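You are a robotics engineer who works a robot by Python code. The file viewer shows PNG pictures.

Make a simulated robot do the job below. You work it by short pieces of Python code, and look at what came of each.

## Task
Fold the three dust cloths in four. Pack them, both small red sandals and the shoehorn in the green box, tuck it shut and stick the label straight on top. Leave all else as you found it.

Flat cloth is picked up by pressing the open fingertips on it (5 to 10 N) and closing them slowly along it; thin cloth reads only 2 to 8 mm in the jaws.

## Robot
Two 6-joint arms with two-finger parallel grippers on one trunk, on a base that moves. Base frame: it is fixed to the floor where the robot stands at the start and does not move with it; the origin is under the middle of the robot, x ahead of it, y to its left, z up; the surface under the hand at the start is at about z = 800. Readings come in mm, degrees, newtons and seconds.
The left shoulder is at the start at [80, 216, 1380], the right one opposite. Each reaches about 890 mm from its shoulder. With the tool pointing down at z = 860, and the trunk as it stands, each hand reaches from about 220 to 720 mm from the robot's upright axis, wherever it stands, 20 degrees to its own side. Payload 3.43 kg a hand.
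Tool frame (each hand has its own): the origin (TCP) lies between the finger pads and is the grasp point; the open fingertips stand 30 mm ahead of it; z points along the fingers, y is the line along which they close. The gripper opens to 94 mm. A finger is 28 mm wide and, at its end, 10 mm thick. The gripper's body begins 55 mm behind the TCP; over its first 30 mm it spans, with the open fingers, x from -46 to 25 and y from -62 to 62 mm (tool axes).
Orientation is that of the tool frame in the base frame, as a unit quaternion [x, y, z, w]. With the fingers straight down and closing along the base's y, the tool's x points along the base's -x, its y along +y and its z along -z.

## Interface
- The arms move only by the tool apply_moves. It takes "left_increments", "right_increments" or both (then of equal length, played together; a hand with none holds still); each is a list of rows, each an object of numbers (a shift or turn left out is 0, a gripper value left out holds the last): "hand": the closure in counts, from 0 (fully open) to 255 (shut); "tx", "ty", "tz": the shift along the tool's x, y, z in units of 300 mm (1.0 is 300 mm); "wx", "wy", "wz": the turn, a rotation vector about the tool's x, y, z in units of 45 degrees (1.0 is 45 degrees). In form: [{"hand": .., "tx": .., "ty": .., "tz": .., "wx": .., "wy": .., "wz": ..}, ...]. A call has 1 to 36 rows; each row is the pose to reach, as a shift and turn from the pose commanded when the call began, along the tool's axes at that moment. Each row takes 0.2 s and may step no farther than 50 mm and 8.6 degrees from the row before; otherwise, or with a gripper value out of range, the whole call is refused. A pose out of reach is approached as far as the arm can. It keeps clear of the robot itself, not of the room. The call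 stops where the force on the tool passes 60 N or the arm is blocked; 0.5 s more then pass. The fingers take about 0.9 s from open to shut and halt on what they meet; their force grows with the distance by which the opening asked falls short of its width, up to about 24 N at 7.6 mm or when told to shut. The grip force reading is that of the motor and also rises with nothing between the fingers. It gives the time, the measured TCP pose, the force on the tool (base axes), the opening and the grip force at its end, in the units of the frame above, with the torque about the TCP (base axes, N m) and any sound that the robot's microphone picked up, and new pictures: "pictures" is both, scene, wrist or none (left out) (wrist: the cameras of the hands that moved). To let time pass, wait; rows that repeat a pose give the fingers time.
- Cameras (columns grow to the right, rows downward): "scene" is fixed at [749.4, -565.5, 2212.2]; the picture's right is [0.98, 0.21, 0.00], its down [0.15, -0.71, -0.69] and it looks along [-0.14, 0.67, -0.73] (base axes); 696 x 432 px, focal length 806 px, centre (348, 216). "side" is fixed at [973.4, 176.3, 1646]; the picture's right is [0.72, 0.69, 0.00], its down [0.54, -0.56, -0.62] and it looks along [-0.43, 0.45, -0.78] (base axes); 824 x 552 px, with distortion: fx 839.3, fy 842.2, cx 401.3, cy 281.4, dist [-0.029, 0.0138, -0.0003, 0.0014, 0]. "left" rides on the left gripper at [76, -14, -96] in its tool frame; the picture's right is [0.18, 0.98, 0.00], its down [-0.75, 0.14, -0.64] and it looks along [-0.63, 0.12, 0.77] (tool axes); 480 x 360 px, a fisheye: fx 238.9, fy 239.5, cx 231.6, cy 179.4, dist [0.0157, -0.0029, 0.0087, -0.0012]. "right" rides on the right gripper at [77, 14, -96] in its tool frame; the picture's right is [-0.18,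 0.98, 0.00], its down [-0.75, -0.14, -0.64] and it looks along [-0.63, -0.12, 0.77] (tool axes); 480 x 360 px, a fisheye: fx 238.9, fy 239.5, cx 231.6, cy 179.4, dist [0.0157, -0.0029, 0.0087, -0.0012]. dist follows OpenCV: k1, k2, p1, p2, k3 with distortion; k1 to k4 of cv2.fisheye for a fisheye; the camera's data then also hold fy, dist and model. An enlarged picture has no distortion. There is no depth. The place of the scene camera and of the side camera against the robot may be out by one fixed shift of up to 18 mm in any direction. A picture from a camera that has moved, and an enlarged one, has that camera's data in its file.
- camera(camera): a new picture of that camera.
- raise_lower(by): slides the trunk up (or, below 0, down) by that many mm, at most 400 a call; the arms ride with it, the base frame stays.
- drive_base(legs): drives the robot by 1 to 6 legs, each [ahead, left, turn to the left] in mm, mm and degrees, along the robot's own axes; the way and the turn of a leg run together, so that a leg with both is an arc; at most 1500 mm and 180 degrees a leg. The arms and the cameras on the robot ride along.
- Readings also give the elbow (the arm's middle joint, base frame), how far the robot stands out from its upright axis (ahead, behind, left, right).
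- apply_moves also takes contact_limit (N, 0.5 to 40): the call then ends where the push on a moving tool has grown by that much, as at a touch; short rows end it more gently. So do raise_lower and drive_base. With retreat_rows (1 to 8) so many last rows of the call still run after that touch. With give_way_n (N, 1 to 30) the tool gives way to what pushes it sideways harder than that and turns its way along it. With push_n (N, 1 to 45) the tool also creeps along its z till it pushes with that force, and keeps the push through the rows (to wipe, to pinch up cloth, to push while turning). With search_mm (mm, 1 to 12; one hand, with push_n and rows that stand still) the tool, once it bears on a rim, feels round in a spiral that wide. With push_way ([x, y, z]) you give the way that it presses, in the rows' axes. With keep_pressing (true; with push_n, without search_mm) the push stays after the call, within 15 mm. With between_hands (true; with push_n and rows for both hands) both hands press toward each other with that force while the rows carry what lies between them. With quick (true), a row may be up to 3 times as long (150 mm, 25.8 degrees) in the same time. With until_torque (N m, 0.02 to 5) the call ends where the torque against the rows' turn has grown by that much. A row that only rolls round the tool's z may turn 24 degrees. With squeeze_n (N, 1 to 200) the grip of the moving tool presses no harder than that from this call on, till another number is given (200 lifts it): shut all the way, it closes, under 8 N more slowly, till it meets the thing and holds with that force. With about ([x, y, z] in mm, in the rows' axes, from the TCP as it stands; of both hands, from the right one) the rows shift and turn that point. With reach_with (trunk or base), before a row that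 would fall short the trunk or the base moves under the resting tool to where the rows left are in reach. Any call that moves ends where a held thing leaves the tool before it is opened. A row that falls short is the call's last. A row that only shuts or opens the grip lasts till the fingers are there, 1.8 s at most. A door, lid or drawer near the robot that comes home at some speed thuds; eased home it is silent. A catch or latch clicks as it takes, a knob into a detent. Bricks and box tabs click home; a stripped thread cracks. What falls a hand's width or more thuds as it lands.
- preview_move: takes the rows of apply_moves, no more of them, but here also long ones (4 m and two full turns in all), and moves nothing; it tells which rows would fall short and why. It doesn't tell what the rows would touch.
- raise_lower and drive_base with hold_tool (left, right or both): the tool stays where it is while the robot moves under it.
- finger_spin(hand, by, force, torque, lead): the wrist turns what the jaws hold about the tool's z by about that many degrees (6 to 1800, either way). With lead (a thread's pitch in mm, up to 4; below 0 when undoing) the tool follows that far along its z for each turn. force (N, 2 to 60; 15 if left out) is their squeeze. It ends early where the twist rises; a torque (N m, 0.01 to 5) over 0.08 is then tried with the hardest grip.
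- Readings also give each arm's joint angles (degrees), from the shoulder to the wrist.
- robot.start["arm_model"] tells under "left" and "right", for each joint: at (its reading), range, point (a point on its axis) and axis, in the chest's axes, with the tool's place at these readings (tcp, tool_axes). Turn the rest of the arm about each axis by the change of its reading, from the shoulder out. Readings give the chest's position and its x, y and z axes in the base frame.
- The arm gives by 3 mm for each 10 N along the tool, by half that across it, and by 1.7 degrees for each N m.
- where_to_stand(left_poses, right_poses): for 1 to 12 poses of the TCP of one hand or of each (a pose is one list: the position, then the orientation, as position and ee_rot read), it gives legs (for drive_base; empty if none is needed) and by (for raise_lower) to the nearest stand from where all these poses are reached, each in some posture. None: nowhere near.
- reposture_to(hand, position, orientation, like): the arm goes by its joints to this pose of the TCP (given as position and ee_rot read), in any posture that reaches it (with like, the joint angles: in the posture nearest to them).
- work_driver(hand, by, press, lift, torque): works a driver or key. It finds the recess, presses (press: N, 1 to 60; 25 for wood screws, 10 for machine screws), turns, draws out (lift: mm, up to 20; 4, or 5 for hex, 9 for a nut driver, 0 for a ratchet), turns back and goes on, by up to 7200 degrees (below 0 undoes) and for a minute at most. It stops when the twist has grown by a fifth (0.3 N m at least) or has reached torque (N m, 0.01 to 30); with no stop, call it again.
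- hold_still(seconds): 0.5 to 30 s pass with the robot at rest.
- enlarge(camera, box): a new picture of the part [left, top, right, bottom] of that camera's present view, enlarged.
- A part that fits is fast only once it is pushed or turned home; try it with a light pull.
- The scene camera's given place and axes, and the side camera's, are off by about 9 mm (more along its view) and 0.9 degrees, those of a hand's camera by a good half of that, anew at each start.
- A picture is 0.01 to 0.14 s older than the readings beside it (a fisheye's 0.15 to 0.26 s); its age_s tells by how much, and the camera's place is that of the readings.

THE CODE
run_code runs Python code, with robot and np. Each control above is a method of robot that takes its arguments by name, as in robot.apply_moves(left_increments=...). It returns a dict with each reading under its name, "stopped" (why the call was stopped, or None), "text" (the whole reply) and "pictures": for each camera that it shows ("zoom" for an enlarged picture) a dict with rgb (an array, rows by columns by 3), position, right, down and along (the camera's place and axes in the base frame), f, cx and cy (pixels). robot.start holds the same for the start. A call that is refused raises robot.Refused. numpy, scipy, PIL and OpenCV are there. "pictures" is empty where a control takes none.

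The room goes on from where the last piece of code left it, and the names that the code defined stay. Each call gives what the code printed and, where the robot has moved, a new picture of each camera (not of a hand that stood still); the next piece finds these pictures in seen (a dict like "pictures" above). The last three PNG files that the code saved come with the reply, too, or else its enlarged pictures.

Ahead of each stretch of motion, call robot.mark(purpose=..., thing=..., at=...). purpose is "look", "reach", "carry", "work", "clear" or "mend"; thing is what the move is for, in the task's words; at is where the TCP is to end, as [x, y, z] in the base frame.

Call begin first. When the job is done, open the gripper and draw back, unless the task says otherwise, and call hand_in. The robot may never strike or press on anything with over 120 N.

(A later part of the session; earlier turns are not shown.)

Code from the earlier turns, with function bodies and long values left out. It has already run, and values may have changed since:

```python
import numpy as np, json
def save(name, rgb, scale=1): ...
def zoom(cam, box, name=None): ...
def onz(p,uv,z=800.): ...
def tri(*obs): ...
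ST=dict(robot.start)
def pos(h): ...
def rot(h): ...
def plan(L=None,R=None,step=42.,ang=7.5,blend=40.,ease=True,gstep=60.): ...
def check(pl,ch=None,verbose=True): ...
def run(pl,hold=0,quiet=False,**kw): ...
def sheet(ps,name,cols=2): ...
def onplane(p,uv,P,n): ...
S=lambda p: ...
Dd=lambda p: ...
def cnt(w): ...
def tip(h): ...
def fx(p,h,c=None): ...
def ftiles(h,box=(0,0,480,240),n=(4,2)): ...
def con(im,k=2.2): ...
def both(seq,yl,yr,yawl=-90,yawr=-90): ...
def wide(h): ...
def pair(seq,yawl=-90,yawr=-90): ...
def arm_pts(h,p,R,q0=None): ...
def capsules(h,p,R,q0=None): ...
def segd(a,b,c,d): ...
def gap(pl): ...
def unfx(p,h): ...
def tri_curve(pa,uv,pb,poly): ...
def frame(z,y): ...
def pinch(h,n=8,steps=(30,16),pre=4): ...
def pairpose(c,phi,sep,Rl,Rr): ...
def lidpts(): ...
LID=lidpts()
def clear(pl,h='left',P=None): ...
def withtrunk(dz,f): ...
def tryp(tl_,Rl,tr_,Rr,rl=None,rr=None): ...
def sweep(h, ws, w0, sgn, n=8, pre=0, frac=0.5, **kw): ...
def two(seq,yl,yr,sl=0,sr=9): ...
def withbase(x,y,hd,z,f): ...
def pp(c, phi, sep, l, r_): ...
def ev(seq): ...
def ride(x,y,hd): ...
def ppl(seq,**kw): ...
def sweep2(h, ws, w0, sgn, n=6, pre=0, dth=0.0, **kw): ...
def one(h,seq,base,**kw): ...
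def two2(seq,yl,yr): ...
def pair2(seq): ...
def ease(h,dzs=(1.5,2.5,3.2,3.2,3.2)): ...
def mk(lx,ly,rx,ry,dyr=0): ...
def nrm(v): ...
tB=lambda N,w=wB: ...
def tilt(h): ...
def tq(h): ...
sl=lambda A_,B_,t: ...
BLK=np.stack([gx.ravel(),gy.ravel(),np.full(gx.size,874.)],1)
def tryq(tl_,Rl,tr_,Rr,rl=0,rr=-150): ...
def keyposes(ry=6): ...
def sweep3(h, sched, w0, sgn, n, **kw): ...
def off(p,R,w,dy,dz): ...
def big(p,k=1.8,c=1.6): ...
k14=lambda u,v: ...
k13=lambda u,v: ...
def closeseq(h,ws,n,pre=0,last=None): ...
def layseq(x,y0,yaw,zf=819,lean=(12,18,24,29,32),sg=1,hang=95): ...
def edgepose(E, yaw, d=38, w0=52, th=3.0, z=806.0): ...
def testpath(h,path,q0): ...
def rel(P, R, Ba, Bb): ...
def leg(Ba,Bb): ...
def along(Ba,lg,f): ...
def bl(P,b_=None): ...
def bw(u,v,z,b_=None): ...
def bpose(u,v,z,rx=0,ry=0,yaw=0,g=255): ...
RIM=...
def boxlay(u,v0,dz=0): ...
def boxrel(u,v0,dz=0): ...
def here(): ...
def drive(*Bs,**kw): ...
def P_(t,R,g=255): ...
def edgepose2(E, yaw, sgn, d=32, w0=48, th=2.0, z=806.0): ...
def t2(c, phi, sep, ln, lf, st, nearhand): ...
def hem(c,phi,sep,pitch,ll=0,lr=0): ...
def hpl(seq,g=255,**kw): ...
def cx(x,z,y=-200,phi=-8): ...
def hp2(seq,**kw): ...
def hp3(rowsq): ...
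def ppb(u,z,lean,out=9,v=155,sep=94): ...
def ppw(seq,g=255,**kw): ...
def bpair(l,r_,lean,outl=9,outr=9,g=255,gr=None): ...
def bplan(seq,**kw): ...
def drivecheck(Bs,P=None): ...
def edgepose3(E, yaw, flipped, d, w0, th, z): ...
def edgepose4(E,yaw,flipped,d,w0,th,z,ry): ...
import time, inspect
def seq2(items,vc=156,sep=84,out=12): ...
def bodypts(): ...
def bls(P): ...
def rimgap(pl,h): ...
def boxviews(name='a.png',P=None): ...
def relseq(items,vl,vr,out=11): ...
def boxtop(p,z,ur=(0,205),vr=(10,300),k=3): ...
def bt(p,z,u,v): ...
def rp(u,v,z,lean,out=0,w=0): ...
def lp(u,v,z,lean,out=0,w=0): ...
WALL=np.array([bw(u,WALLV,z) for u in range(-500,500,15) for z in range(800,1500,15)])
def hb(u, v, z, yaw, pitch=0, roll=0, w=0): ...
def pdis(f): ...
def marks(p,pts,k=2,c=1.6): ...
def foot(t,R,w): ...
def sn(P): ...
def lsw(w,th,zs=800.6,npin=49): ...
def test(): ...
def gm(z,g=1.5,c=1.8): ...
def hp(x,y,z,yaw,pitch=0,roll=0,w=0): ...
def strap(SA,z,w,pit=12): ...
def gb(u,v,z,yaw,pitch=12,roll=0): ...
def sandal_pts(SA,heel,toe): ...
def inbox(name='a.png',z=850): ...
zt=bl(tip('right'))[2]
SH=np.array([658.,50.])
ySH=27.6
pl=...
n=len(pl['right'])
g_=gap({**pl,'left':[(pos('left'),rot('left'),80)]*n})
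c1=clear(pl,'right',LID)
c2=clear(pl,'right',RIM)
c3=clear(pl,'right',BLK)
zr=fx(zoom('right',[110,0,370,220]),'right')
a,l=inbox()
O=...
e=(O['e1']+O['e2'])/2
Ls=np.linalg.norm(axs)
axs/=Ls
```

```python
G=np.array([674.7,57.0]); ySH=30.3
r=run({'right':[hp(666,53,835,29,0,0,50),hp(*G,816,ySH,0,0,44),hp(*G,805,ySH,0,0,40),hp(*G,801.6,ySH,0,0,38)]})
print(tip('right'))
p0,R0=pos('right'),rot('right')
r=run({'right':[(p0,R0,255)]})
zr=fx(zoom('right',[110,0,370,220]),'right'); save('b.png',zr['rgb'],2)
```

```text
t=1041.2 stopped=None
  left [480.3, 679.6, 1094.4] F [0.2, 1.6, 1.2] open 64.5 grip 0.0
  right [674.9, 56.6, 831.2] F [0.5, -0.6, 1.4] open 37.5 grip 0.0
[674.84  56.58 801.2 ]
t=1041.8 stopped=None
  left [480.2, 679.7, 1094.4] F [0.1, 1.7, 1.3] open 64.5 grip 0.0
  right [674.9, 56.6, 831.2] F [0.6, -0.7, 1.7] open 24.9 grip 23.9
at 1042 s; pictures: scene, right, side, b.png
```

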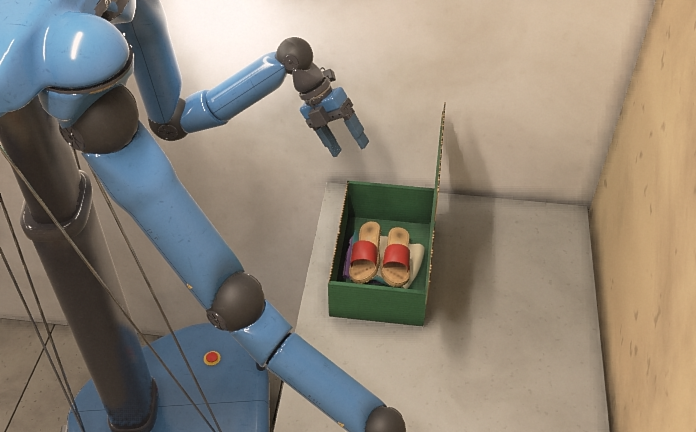

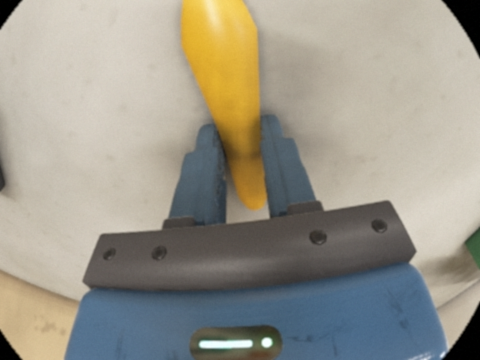

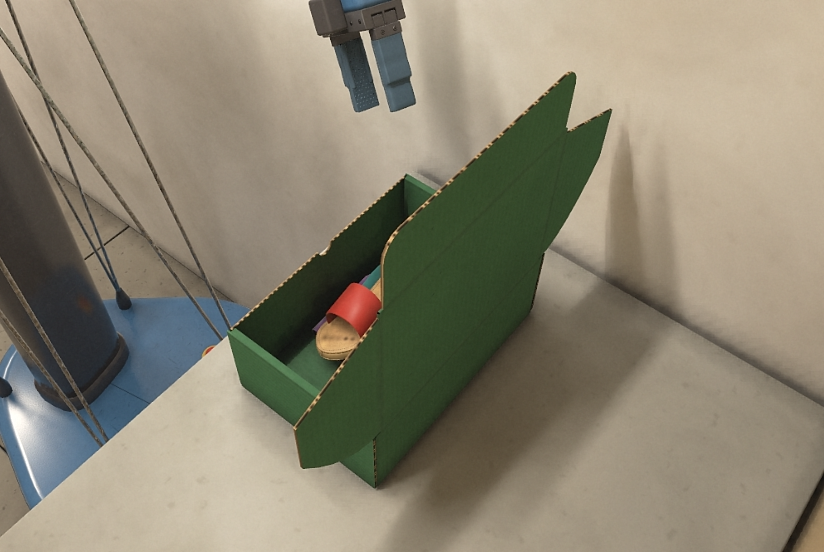

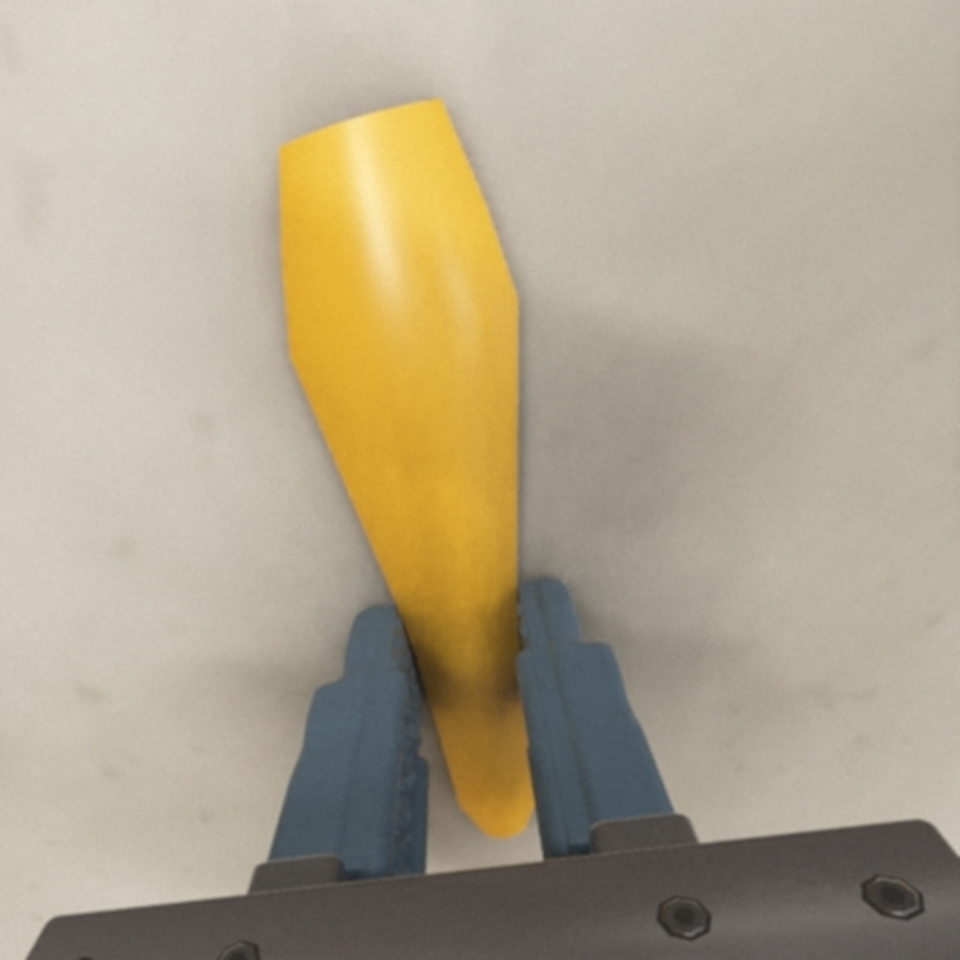

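```python
def g255(P): return (P[0],P[1],255)
Rp=[g255(hp(*G,840,ySH)),gb(118,-200,935,16,0),gb(110,-20,965,4,0),gb(112,170,950,0,0),gb(113,208,900,0,0),gb(113,208,862,0,0)]
L0=(pos('left'),rot('left'),cnt(64))
Lp=[L0,L0,hb(-5,255,1085,-102,6,38,64),hb(-25,262,1100,-102,6,42,64),hb(-25,262,1100,-102,6,42,64),hb(-25,262,1100,-102,6,42,64)]
for LL in ([L0]*6,Lp):
    pl=plan(L=LL,R=Rp,step=46)
    check(pl); g_=gap(pl); c1=clear(pl,'right',LID); c2=clear(pl,'right',RIM); clear(pl,'left',WALL)
```

```text
left 17 rows; worst ik err 0.0 
   qmin [  -3.61   -3.68    0.    130.85   17.05  -96.18 -105.26] qmax [  -3.61   -3.68    0.    130.85   17.05  -96.18 -105.26] 
   qend [  -3.61   -3.68    0.    130.85   17.05  -96.18 -105.26]
right 17 rows; worst ik err 0.0 
   qmin [ -29.99   11.83    0.     33.98   -0.04 -109.79  -51.51] qmax [ 37.06  40.96   0.    96.39  -0.01 -74.95  41.5 ] 
   qend [-29.99  40.96   0.    33.98  -0.01 -74.95  41.5 ]
least gap between arms 11 (parts 7,6) at row 14
right arm to obstacle: 36 (part 5, row 7)
right arm to obstacle: 38 (part 4, row 16)
left arm to obstacle: 37 (part 6, row 0)
left 17 rows; worst ik err 0.0 
   qmin [  -3.61  -12.19    0.    130.85   17.05  -96.18 -110.77] qmax [   3.83   -3.68    0.    141.18   23.5   -92.45 -105.26] 
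   qend [   3.83  -12.19    0.    141.18   23.5   -92.45 -110.77]
right 17 rows; worst ik err 0.0 
   qmin [ -29.99   11.83    0.     33.98   -0.04 -109.79  -51.51] qmax [ 37.06  40.96   0.    96.39  -0.01 -74.95  41.5 ] 
   qend [-29.99  40.96   0.    33.98  -0.01 -74.95  41.5 ]
least gap between arms 58 (parts 7,6) at row 14
right arm to obstacle: 36 (part 5, row 7)
right arm to obstacle: 38 (part 4, row 16)
left arm to obstacle: 19 (part 6, row 14)
at 1042 s; pictures: none, as the robot has not moved
```

```python
Rp=[g255(hp(*G,840,ySH)),gb(118,-200,935,16,0),gb(110,-20,965,4,0),gb(112,165,948,0,0),gb(113,203,900,0,0),gb(113,203,862,0,0)]
pl=plan(R=Rp,step=46); check({'right':pl['right']+[gb(113,203,843,0,0)]})
n=len(pl['right']); assert gap({**pl,'left':[L0]*n})>10
robot.mark(purpose='carry',thing='shoehorn',at=[float(x) for x in bw(113,203,876)])
r=run(pl)
zr=fx(zoom('right',[90,0,390,240]),'right'); save('b.png',zr['rgb'],2)
a,l=inbox()
```

```text
right 18 rows; worst ik err 0.0 
   qmin [ -29.61   11.82    0.     25.05   -0.04 -109.81  -51.51] qmax [ 37.06  43.63   0.    96.38  -0.01 -68.69  41.11] 
   qend [-29.61  43.63   0.    25.05  -0.01 -68.69  41.11]
least gap between arms 16 (parts 7,6) at row 14
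t=1045.7 stopped=None
  left [480.3, 679.5, 1094.4] F [0.1, 0.5, 0.5] open 64.5 grip 0.1
  right [595.4, 639.4, 890.3] F [0.0, -0.3, 0.1] open 24.9 grip 24.2
at 1046 s; pictures: scene, right, side, b.png, a.png
```

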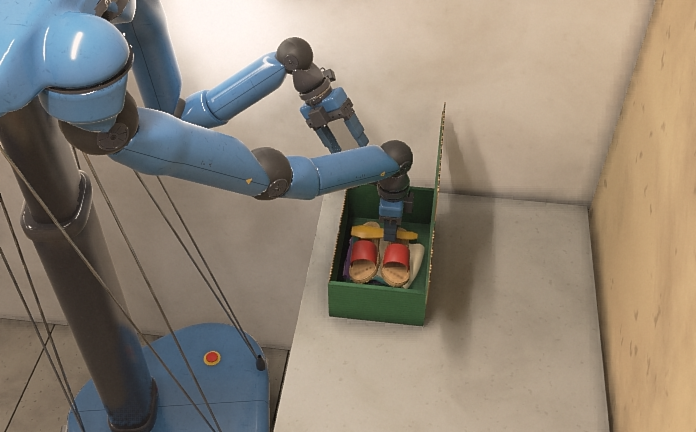

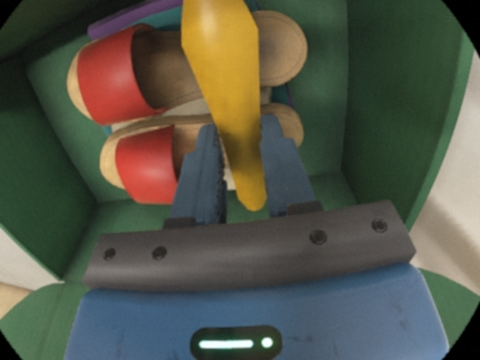

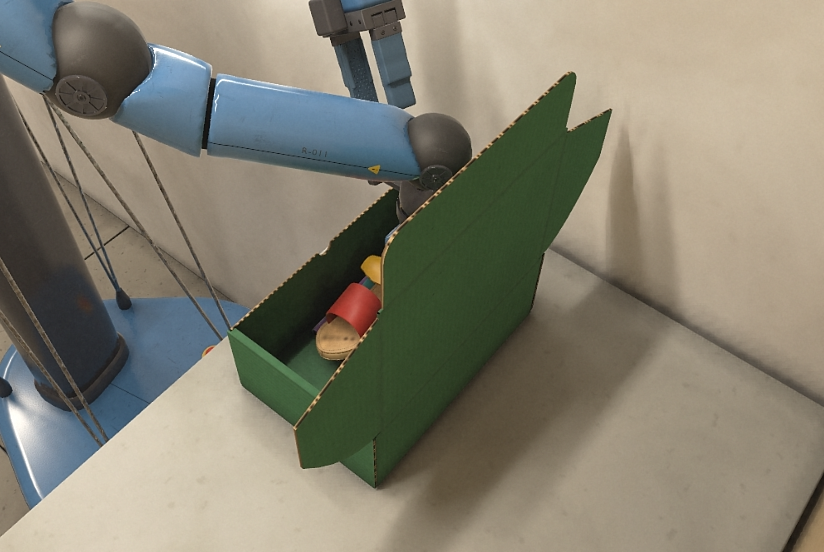

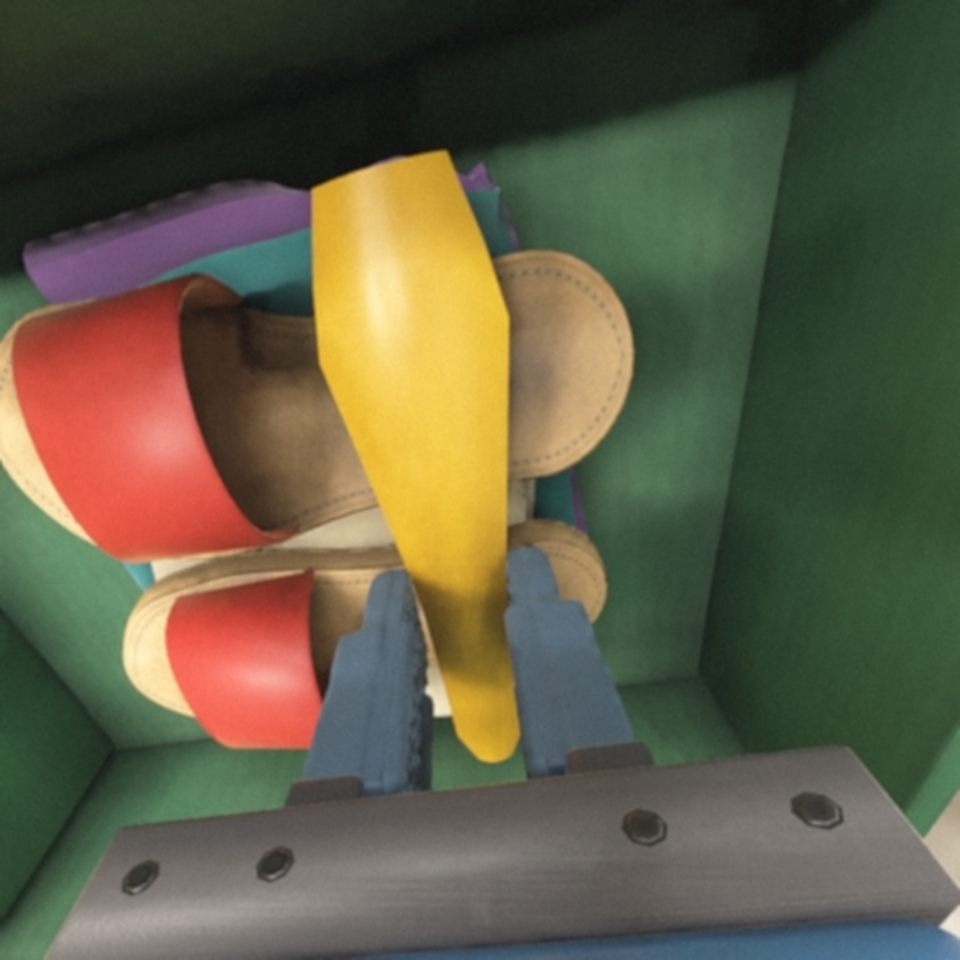

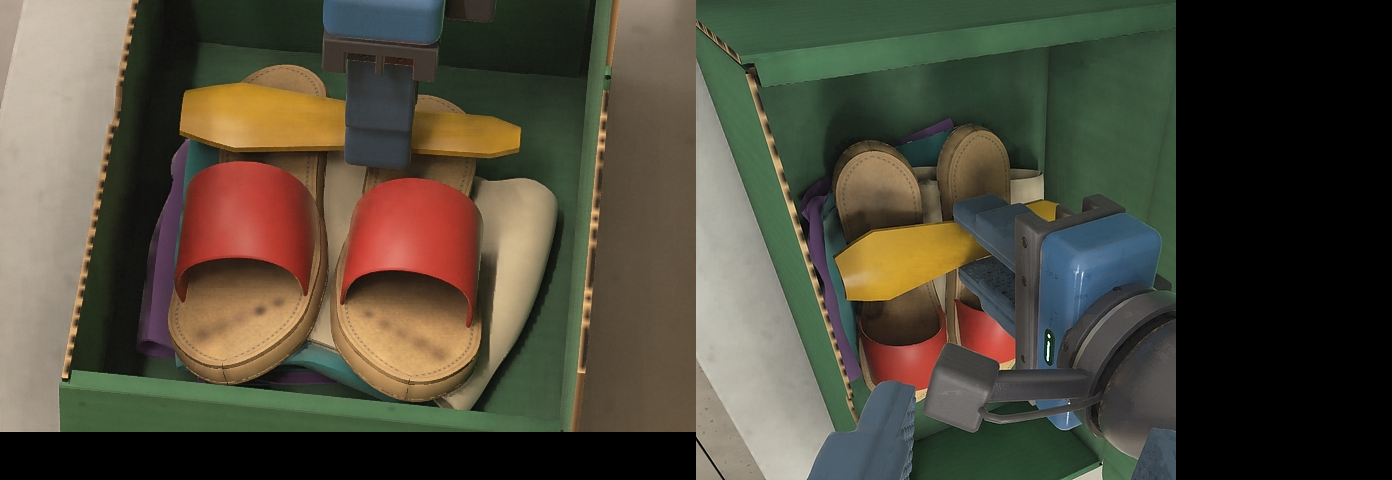

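```python
r=run({'right':[gb(115,204,853,0,0),gb(115,204,848,0,0),gb(115,204,846,0,0)]})
robot.mark(purpose='clear',thing='shoehorn',at=[float(x) for x in bw(112,170,975)])
r=run({'right':[hb(115,204,846,0,0,0,36),hb(115,204,848,0,0,0,37)]},quiet=True)
pl=plan(R=[hb(114,202,885,0,1,0,37),hb(112,160,945,4,6,0,30)],step=40)
n=len(pl['right']); assert gap({**pl,'left':[L0]*n})>10
r=run(pl)
a,l=inbox()
d1=Dd(zoom('side',[270,50,640,500])); save('b.png',con(d1['rgb'],1.5),2)
```

```text
t=1046.6 stopped=None
  left [480.0, 679.6, 1094.5] F [1.2, 1.5, 1.8] open 64.5 grip 0.1
  right [598.9, 640.2, 876.7] F [1.8, 0.2, 1.6] open 24.9 grip 24.5
least gap between arms 25 (parts 7,6) at row 1
t=1048.9 stopped=None
  left [480.2, 679.7, 1094.4] F [1.2, 1.1, -0.2] open 64.5 grip 0.1
  right [595.9, 595.0, 974.6] F [0.4, 0.6, 1.9] open 30.0 grip 0.0
at 1049 s; pictures: scene, right, side, a.png, b.png
```

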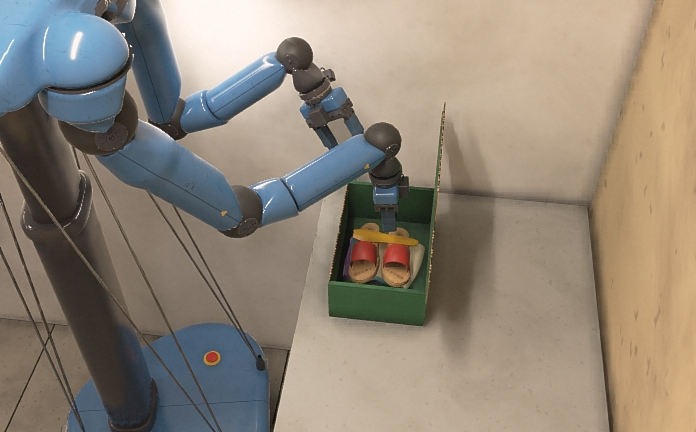

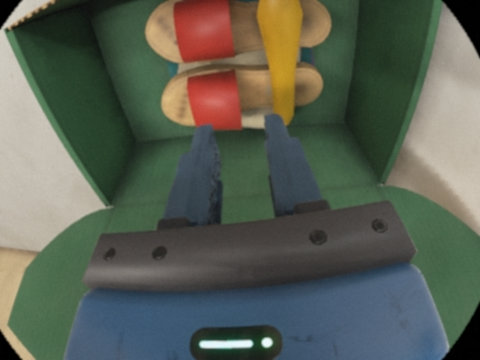

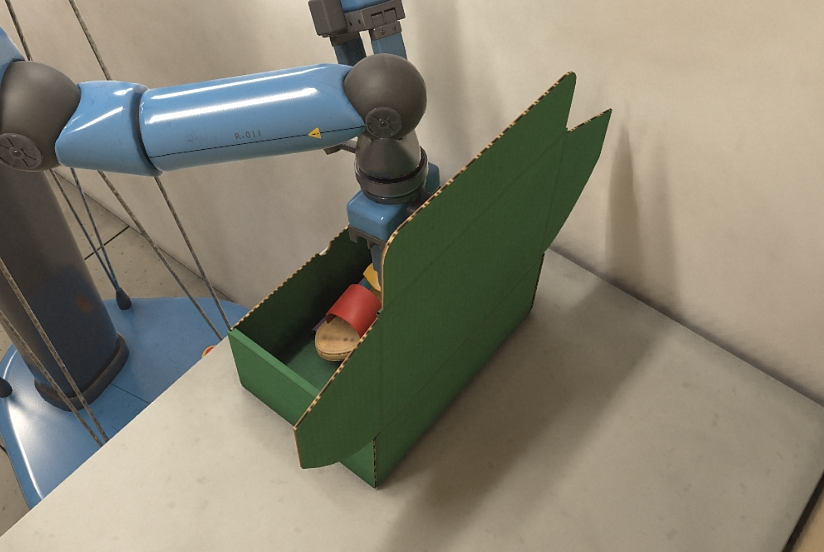

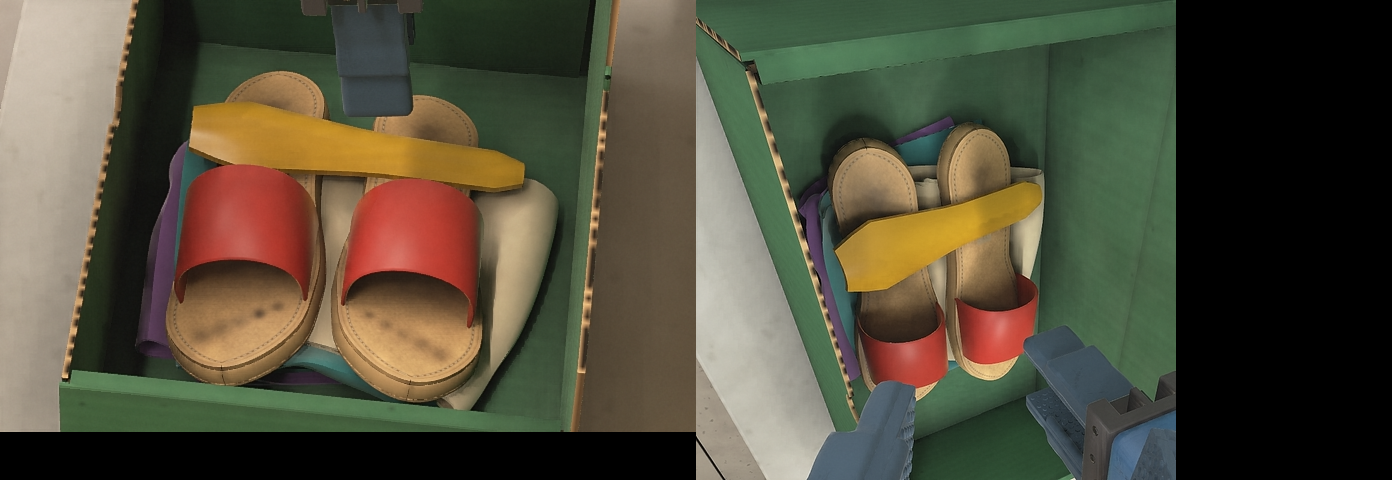

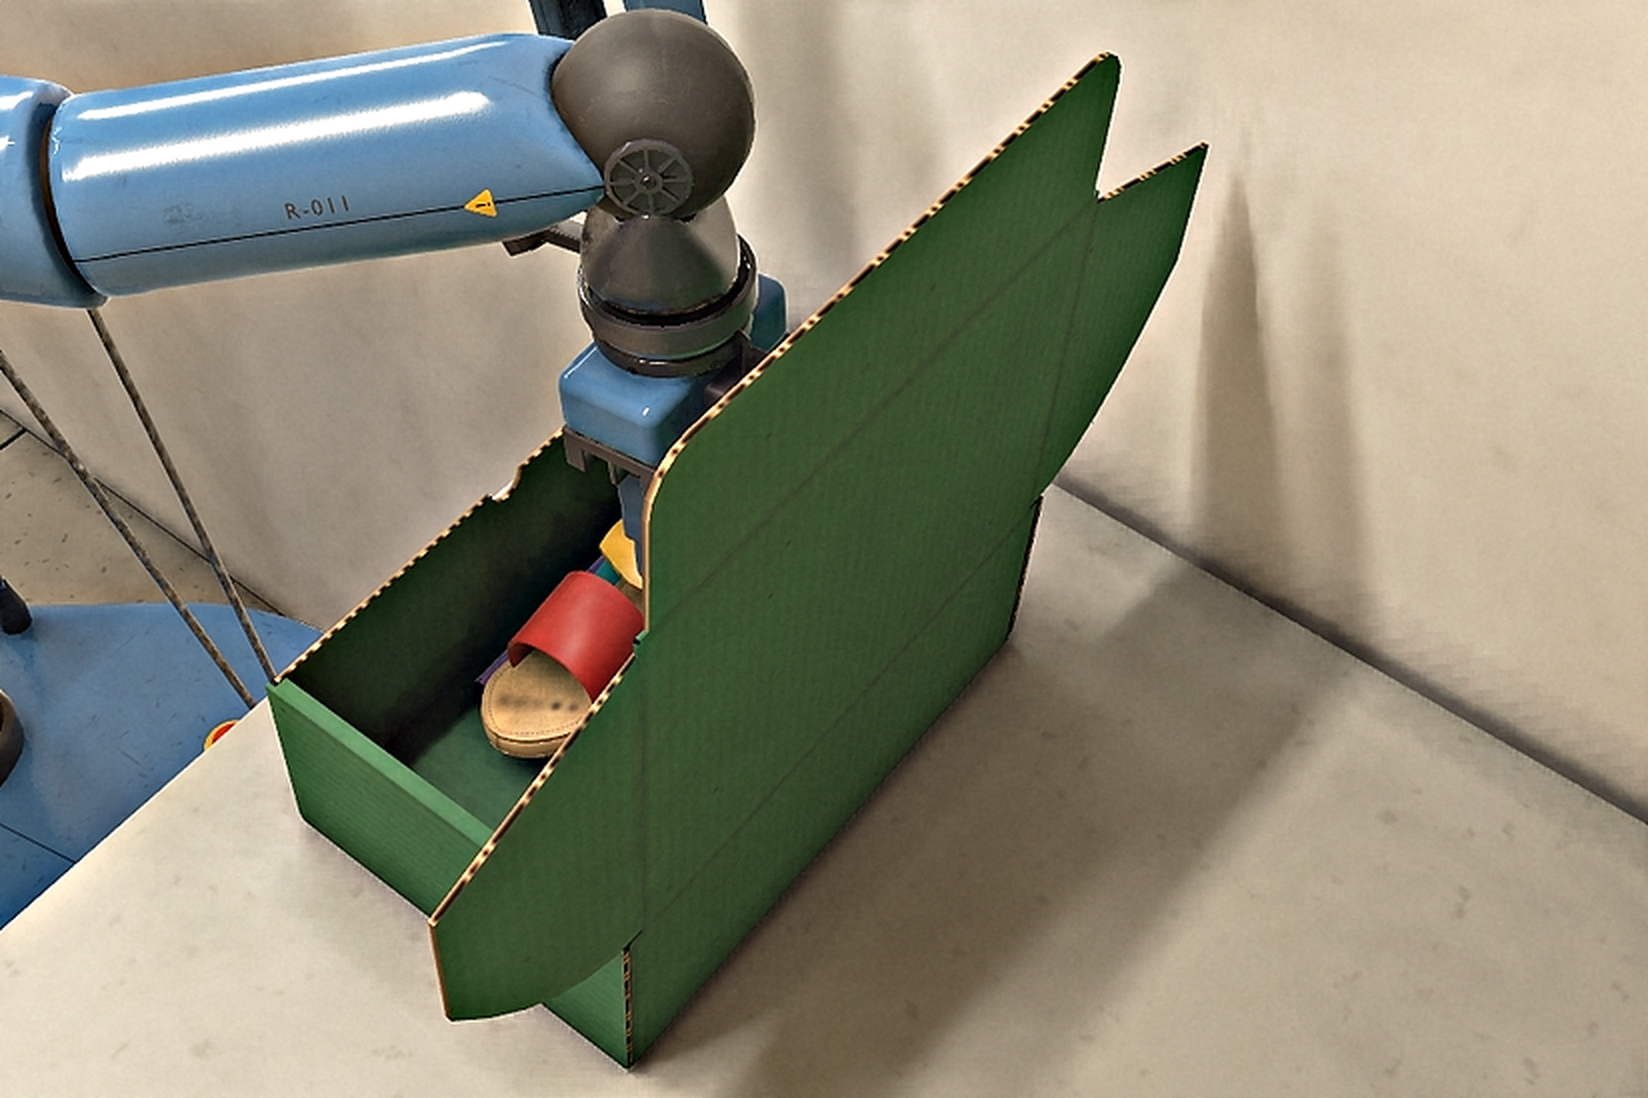

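```python
print(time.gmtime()[3:5])
eu=bw(1,0,0)-bw(0,0,0); ev=bw(0,1,0)-bw(0,0,0); ez=np.array([0,0,1.])
for nm,uv in [('R flap tip top',(432,921)),('R flap tip low',(450,1020)),('R low1',(490,1016)),('R low2',(540,1003)),('R low3',(590,975)),('R root low',(641,932)),('R root top',(637,655)),('tuck root R',(646,630)),('tuck R side',(650,505)),('tuck R top',(685,440)),('tuck L top',(1104,55)),('tuck L side',(1121,68)),('tuck root L',(1097,190)),('L root top',(1100,202)),('L tip top',(1207,146)),('L tip low',(1177,260)),('L root low',(1038,497)),('crease R',(645,800)),('crease L',(1068,350)),('front crease',(880,395)),('hinge',(850,700)),('box bottom R',(630,1068)),('box top R',(628,945))]:
    print(nm,np.round(bl(onplane(d1,(uv[0]/2,uv[1]/2),bw(203.5,0,900),eu)),1))
for uv in [(271,684),(283,680),(490,835),(480,848)]: print(uv,np.round(bl(onz(d1,(uv[0]/2,uv[1]/2),913)),1))
zr=fx(zoom('right',[20,120,170,270]),'right'); zr2=fx(zoom('right',[320,100,470,250]),'right'); sheet([zr,zr2],'a.png')
```

```text
(7, 35)
R flap tip top [ 203.5  -92.3 1076. ]
R flap tip low [ 203.5  -92.3 1006.6]
R low1 [203.5 -74.6 981.4]
R low2 [203.5 -49.9 952.8]
R low3 [203.5 -22.2 933.1]
R root low [203.5   8.4 923.3]
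R root top [ 203.5    8.8 1109.9]
tuck root R [ 203.5   13.4 1118.6]
tuck R side [ 203.5   15.9 1178.9]
tuck R top [ 203.5   32.5 1193.8]
tuck L top [ 203.5  269.6 1193.7]
tuck L side [ 203.5  286.5 1177.9]
tuck root L [ 203.5  288.7 1118.1]
L root top [ 203.5  294.  1108.3]
L tip top [ 203.5  392.5 1072.6]
L tip low [ 203.5  393.  1005.7]
L root low [203.5 297.3 925.9]
crease R [ 203.5   11.9 1017.3]
crease L [ 203.5  294.6 1025.1]
front crease [ 203.5  142.9 1122.3]
hinge [203.5 148.7 927.2]
box bottom R [203.5  -0.5 812.9]
box top R [203.5   0.4 924.2]
(271, 684) [ -3.   4. 913.]
(283, 680) [ -0.4   8.8 913. ]
(490, 835) [122.6   7.8 913. ]
(480, 848) [123.6   0.6 913. ]
at 1049 s; pictures: a.png
```

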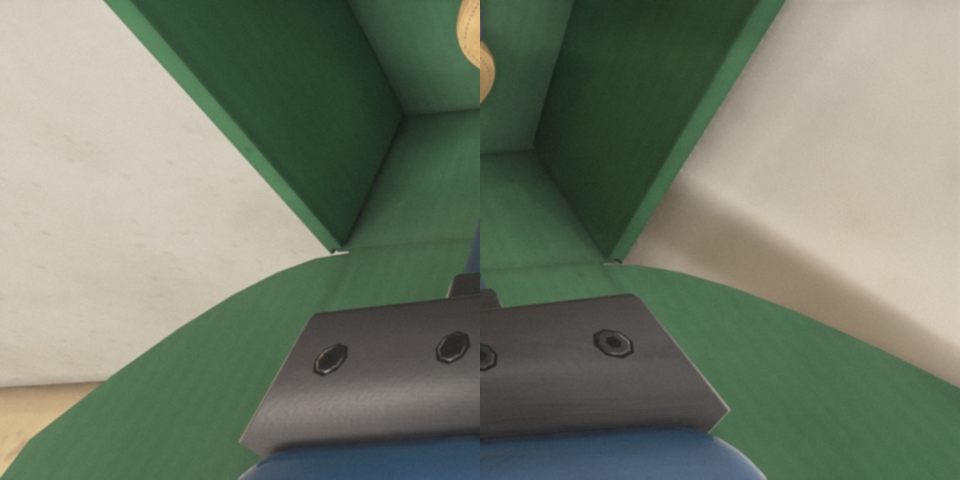

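```python
print('right cam')
for p,uv,z in [(zr,(333,252),913),(zr,(344,247),913),(zr,(403,117),804),(zr2,(135,262),913),(zr2,(144,262),913),(zr2,(125,255),913),(zr2,(55,150),804)]:
    print(uv,z,np.round(bl(onz(p,uv,z)),1))
zl=fx(zoom('left',[100,0,260,160]),'left'); zl2=fx(zoom('left',[110,110,310,260]),'left'); zr3=fx(zoom('right',[0,0,130,130]),'right')
sheet([zl,zl2,zr3],'a.png',cols=3)
def lidpts(p,uvs,u):
    return [np.round(bl(onplane(p,uv,bw(u,0,900),eu)),1) for uv in uvs]
for nm,uv in [('R flap tip top',(432,921)),('R flap tip low',(450,1020)),('R low2',(540,1003)),('R root low',(641,932)),('R root top',(637,655)),('tuck root R',(646,630)),('tuck R top',(685,440)),('tuck L top',(1104,55)),('tuck root L',(1097,190)),('L root top',(1100,202)),('L tip top',(1207,146)),('L tip low',(1177,260)),('crease R',(645,800)),('crease L',(1068,350)),('front crease',(880,395)),('hinge',(850,700)),('box bottom R',(630,1068)),('box top R',(628,945))]:
    print(nm,lidpts(d1,[(uv[0]/2,uv[1]/2)],199.7)[0])
```

```text
right cam
(333, 252) 913 [207.7  -1.1 913. ]
(344, 247) 913 [204.3   6.9 913. ]
(403, 117) 804 [202.7   6.8 804. ]
(135, 262) 913 [207.  307.7 913. ]
(144, 262) 913 [207.7 312.8 913. ]
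(125, 255) 913 [200.4 300.  913. ]
(55, 150) 804 [202.9 302.3 804. ]
R flap tip top [ 199.7  -89.4 1067.4]
R flap tip low [199.7 -89.4 996.9]
R low2 [199.7 -46.3 942.3]
R root low [199.7  12.9 912.4]
R root top [ 199.7   13.2 1101.8]
tuck root R [ 199.7   18.  1110.6]
tuck R top [ 199.7   37.3 1187. ]
tuck L top [ 199.7  278.  1186.9]
tuck root L [ 199.7  297.3 1110.1]
L root top [ 199.7  302.7 1100.2]
L tip top [ 199.7  402.7 1064. ]
L tip low [199.7 403.2 996.1]
crease R [ 199.7   16.4 1007.9]
crease L [ 199.7  303.3 1015.7]
front crease [ 199.7  149.3 1114.4]
hinge [199.7 155.3 916.4]
box bottom R [199.7   3.8 800.4]
box top R [199.7   4.7 913.4]
at 1049 s; pictures: a.png
```

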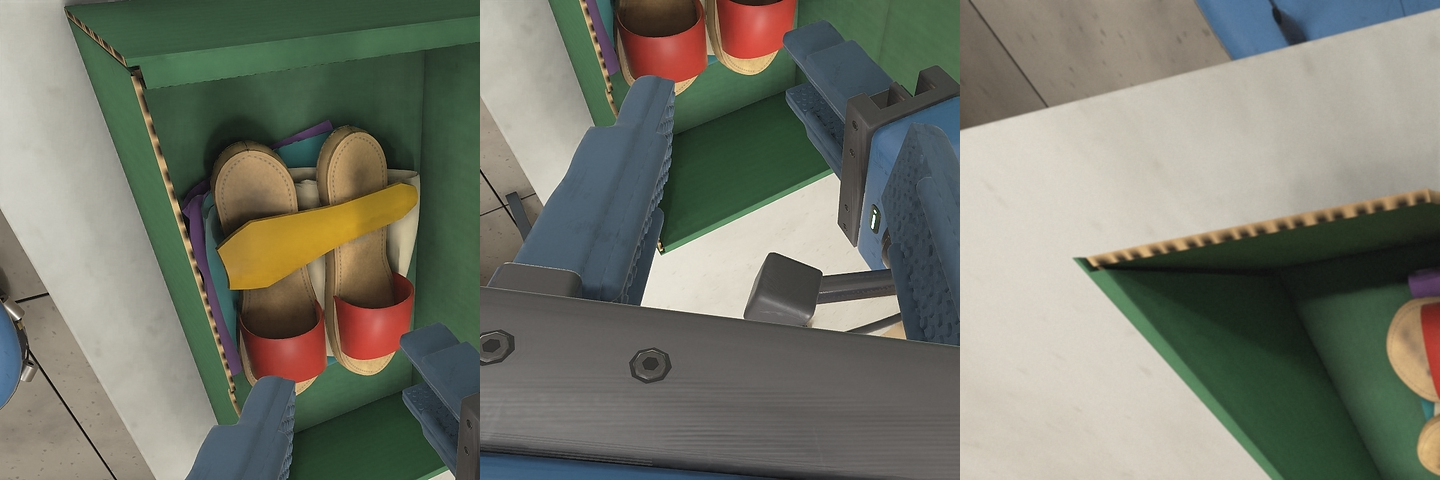

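```python
for p,uv in [(zl,(134,70)),(zl,(170,190)),(zl,(236,412)),(zl2,(181,250)),(zr3,(130,263)),(zr3,(300,228)),(zr3,(465,197)),(zr3,(113,258))]:
    print(uv,np.round(bl(onz(p,uv,913)),1))
for p,uv in [(zl,(68,20)),(zl,(420,52)),(zl,(140,68)),(zl,(146,90))]:
    print(uv,np.round(bl(onz(p,uv,800)),1),np.round(bl(onz(p,uv,913)),1))
print(ST['chest position'],here(),ST['right_joint angles'],ST['left_joint angles'])
pdis(capsules)
```

```text
(134, 70) [  1.5 306.2 913. ]
(170, 190) [  0.9 268.5 913. ]
(236, 412) [ -1.4 150.  913. ]
(181, 250) [  1.2   4.7 913. ]
(130, 263) [  0.4   1.7 913. ]
(300, 228) [  0.1  77.4 913. ]
(465, 197) [  0.4 142.3 913. ]
(113, 258) [ -1.6  -3.4 913. ]
(68, 20) [ -0.1 305.1 800. ] [-13.9 319.9 913. ]
(420, 52) [201.2 276.2 800. ] [124.3 300.1 913. ]
(140, 68) [ 25.6 285.5 800. ] [  3.7 306.5 913. ]
(146, 90) [ 25.3 276.7 800. ] [  3.5 300.5 913. ]
[68.3, 427.8, 1464.6] (68.3, 427.8, 15.670717010579246) [-27.7, 26.0, 0.0, 74.9, -3.7, -96.1, 34.9] [-3.6, -3.7, 0.0, 130.9, 17.0, -96.1, -105.1]
capsules (h, p, R, q0=None)
arm_pts h p R q0 call4 unpack_sequence:3 =>sh, el;
 =>wr;
 R p build_tuple:2 <code object <lambda> at 0x7f22691e2fb0, file "code47", line 9> make_function set_function_attribute:closure =>T, h;
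 'left' compare_op:bool(==) pop_jump_if_false:to L1 -14 jump_forward:to L2 14 =>sy;
 sh, el 55 build_tuple:3 el, wr 50 build_tuple:3 wr, T 0 0 -120 call3 48 build_tuple:3 T -10 -35 -100 call3 T -10 35 -100 call3 38 build_tuple:3 T 0 -50 -68 call3 T 0 50 -68 call3 24 build_tuple:3 T -32 -12 -72 call3 T -32 12 -72 call3 22 build_tuple:3 T 84 sy -104 call3 T 40 sy 0.5 <*> -135 call3 22 build_tuple:3 T 0 0 -50 call3 T 0 0 18 call3 20 build_tuple:3 build_list:8 return_value
at 1049 s; pictures: none, as the robot has not moved
```

```python
UH,ZH=203.0,914.0; VR,VL=11.0,298.0; LL=198.0
def lidframe(th):
    t=np.radians(th); return np.array([-np.sin(t),0,np.cos(t)]),np.array([-np.cos(t),0,-np.sin(t)])   # along lid, inner normal (box axes)
def lidmodel(th=0,fr=0,fl=0,ft=0,step=9):
    a,n=lidframe(th); H=np.array([UH,0,ZH]); V=np.array([0,1.,0]); out={}
    out['lid']=[H+a*s+V*v for s in np.arange(0,LL+1,step) for v in np.arange(VR,VL+1,step)]
    def smin(r): return np.interp(r,[0,30,58,85,103],[0,8,28,58,83])
    def smax(r): return 188-r*35/103
    for nm,f,v0,sg in (('R',fr,VR,-1),('L',fl,VL,1)):
        d=sg*V*np.cos(np.radians(f))+n*np.sin(np.radians(f))
        out[nm]=[H+V*v0+a*s+d*r for r in np.linspace(0,103,13) for s in np.linspace(smin(r),smax(r),16)]
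    d=a*np.cos(np.radians(ft))+n*np.sin(np.radians(ft))
    out['T']=[H+a*LL+d*r+V*v for r in np.linspace(0,75,9) for v in np.linspace(15,294,32)]
    return {k:np.array([bw(*p) for p in v]) for k,v in out.items()}
def allp(M,skip=()): return np.vstack([v for k,v in M.items() if k not in skip])
def rflap(f,r=68,z=1020,w=6,pit=55):
    t=np.radians(f); return hb(UH-r*np.sin(t),VR-r*np.cos(t),z,90-f,pit,0,w)
M0=lidmodel()
Rw=[hb(100,30,1000,25,28,0,30),hb(135,-125,1050,68,50,0,36),rflap(0,128,1062,40)]
Lw=[hb(35,250,1090,-65,25,28,50),hb(85,290,1115,-10,42,6,44),hb(120,335,1125,15,42,0,40)]
pl=plan(L=Lw,R=Rw,step=46)
check(pl); gap(pl)
for h in ('left','right'): clear(pl,h,allp(M0)); clear(pl,h,RIM)
clear(pl,'left',WALL)
ps=[rflap(f) for f in range(0,136,9)]
q0=ST['right_joint angles']; 
pl2={'left':[pl['left'][-1]]*(len(ps)+len(pl['right'])),'right':pl['right']+ps}; check(pl2); gap(pl2)
```

```text
left 17 rows; worst ik err 0.0 
   qmin [  -5.76   -3.35    0.    121.23   -6.18  -96.35 -101.62] qmax [ -3.2   10.62   0.   130.83  17.04 -89.34   6.89] 
   qend [ -5.76  10.62   0.   121.23  -6.18 -90.22   6.89]
right 17 rows; worst ik err 0.0 
   qmin [ -26.86   -2.01    0.     71.65   -5.01 -109.52  -89.28] qmax [ 29.25  29.97   0.   118.2   56.73 -85.35  31.55] 
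   qend [  27.31   29.97    0.     71.65   56.73 -109.52  -89.28]
least gap between arms 54 (parts 7,3) at row 0
left arm to obstacle: 79 (part 7, row 16)
left arm to obstacle: 149 (part 7, row 0)
right arm to obstacle: 15 (part 7, row 16)
right arm to obstacle: 77 (part 7, row 3)
left arm to obstacle: 27 (part 4, row 16)
left 33 rows; worst ik err 0.0 
   qmin [ -5.76  10.62   0.   121.23  -6.18 -90.22   6.89] qmax [ -5.76  10.62   0.   121.23  -6.18 -90.22   6.89] 
   qend [ -5.76  10.62   0.   121.23  -6.18 -90.22   6.89]
right 33 rows; worst ik err 0.0 
   qmin [ -36.22  -11.33    0.     68.59  -55.61 -109.52  -90.59] qmax [ 29.25  29.97   0.   118.2   56.73 -51.18  84.03] 
   qend [-36.22  21.46   0.    77.68 -55.61 -97.44  84.03]
least gap between arms 26 (parts 6,1) at row 32
at 1049 s; pictures: none, as the robot has not moved
```

```python
robot.mark(purpose='reach',thing='green box (right side flap of the lid)',at=[float(x) for x in rflap(0)[0]])
r=run(pl,hold=0)
zr=fx(zoom('right',[130,0,350,220]),'right'); zl=fx(zoom('left',[90,0,390,230]),'left')
t=bl(tip('right')); print(t)
P3=[bw(203,-92,997),bw(203,-92,1067),bw(203,11,1102),bw(203,11,914)]
save('a.png',marks(zr,P3,c=1.0))
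save('b.png',marks(zl,[bw(203,400,997),bw(203,400,1067),bw(203,298,1102),bw(203,298,914),bw(203,294,1112)],c=1.2))
```

```text
t=1052.8 stopped=None
  left [575.8, 764.9, 1147.5] F [1.5, 1.6, 1.3] open 40.5 grip 0.1
  right [713.2, 302.5, 1079.7] F [-0.3, -1.1, -2.5] open 39.9 grip 0.0
[ 204.22 -116.5  1062.51]
at 1053 s; pictures: scene, right, left, side, a.png, b.png
```

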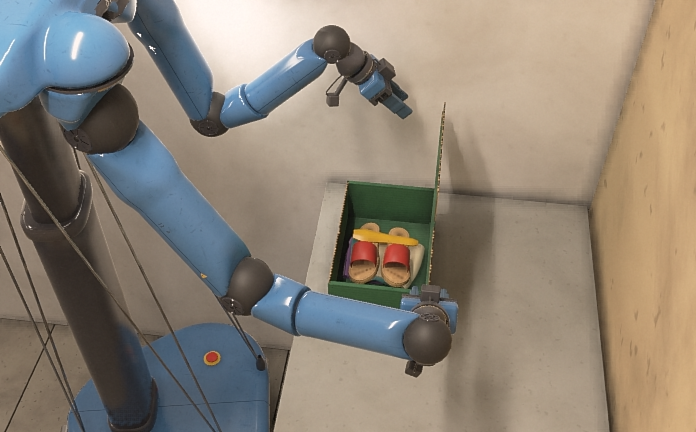

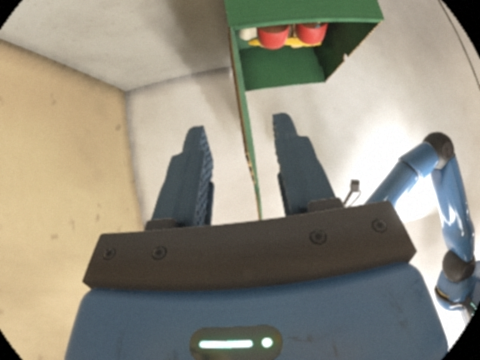

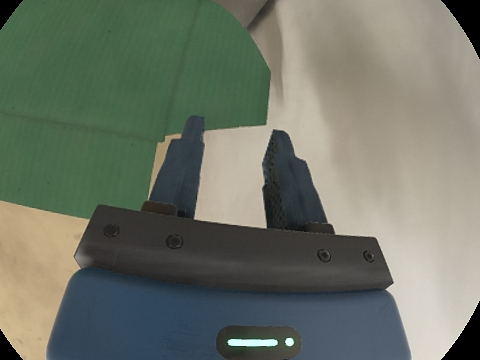

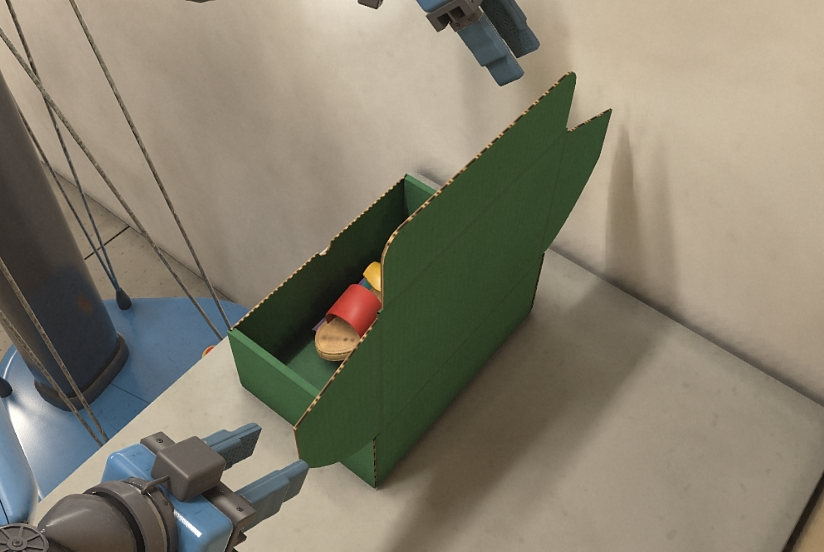

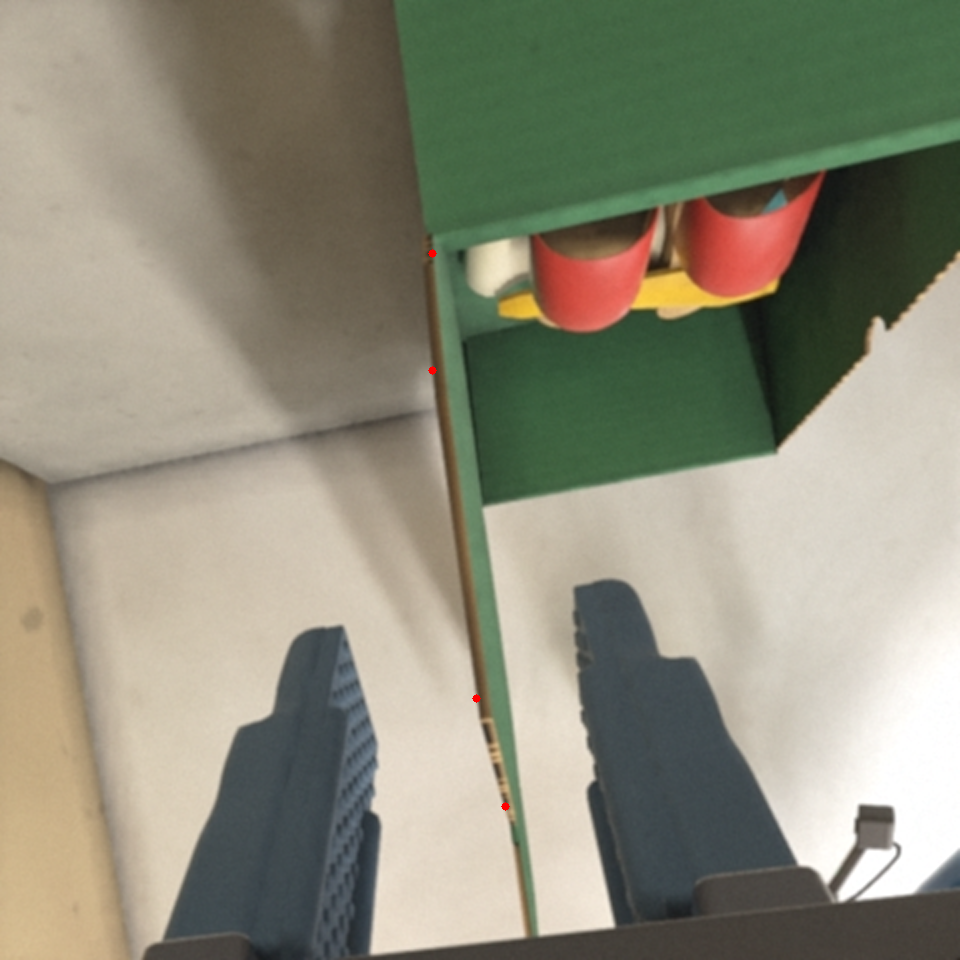

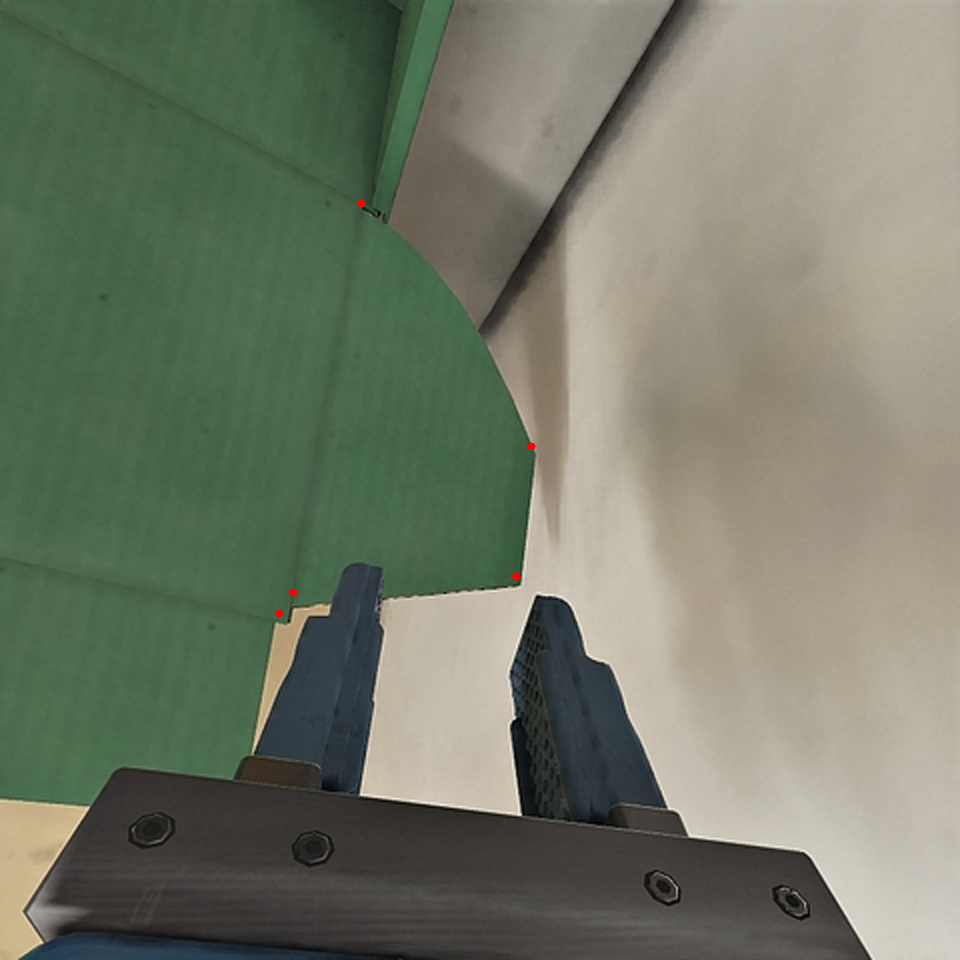

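```python
UH=202.5
r=run({'right':[rflap(0,108,1048,36),rflap(0,84,1031,24),rflap(0,68,1020,14),rflap(0,68,1020,7)]},hold=1)
robot.mark(purpose='work',thing='green box (fold the right side flap in)',at=[float(x) for x in rflap(130)[0]])
r=run({'right':[rflap(f,w=7) for f in (3,9,16,24,32,40,46,50)]})
print(ST['right_wrist_torque'])
def lidviews(name='a.png'):
    s=S(zoom('scene',[300,90,480,340])); d=Dd(zoom('side',[200,50,640,510]))
    sheet([s,d],name); return s,d
s_,d_=lidviews()
```

```text
t=1055.4 stopped=None
  left [575.6, 764.8, 1147.6] F [0.4, 0.4, 0.9] open 40.5 grip 0.0
  right [707.0, 361.8, 1037.4] F [-1.1, -1.9, -1.2] open 12.0 grip 0.0
t=1057.6 stopped=None
  left [575.0, 764.6, 1147.9] F [-0.2, 1.6, 0.2] open 40.5 grip 0.1
  right [632.4, 389.0, 1037.8] F [-1.1, -1.4, 2.5] open 8.4 grip 5.8
[-0.01, 0.01, -0.2]
at 1058 s; pictures: scene, right, side, a.png
```

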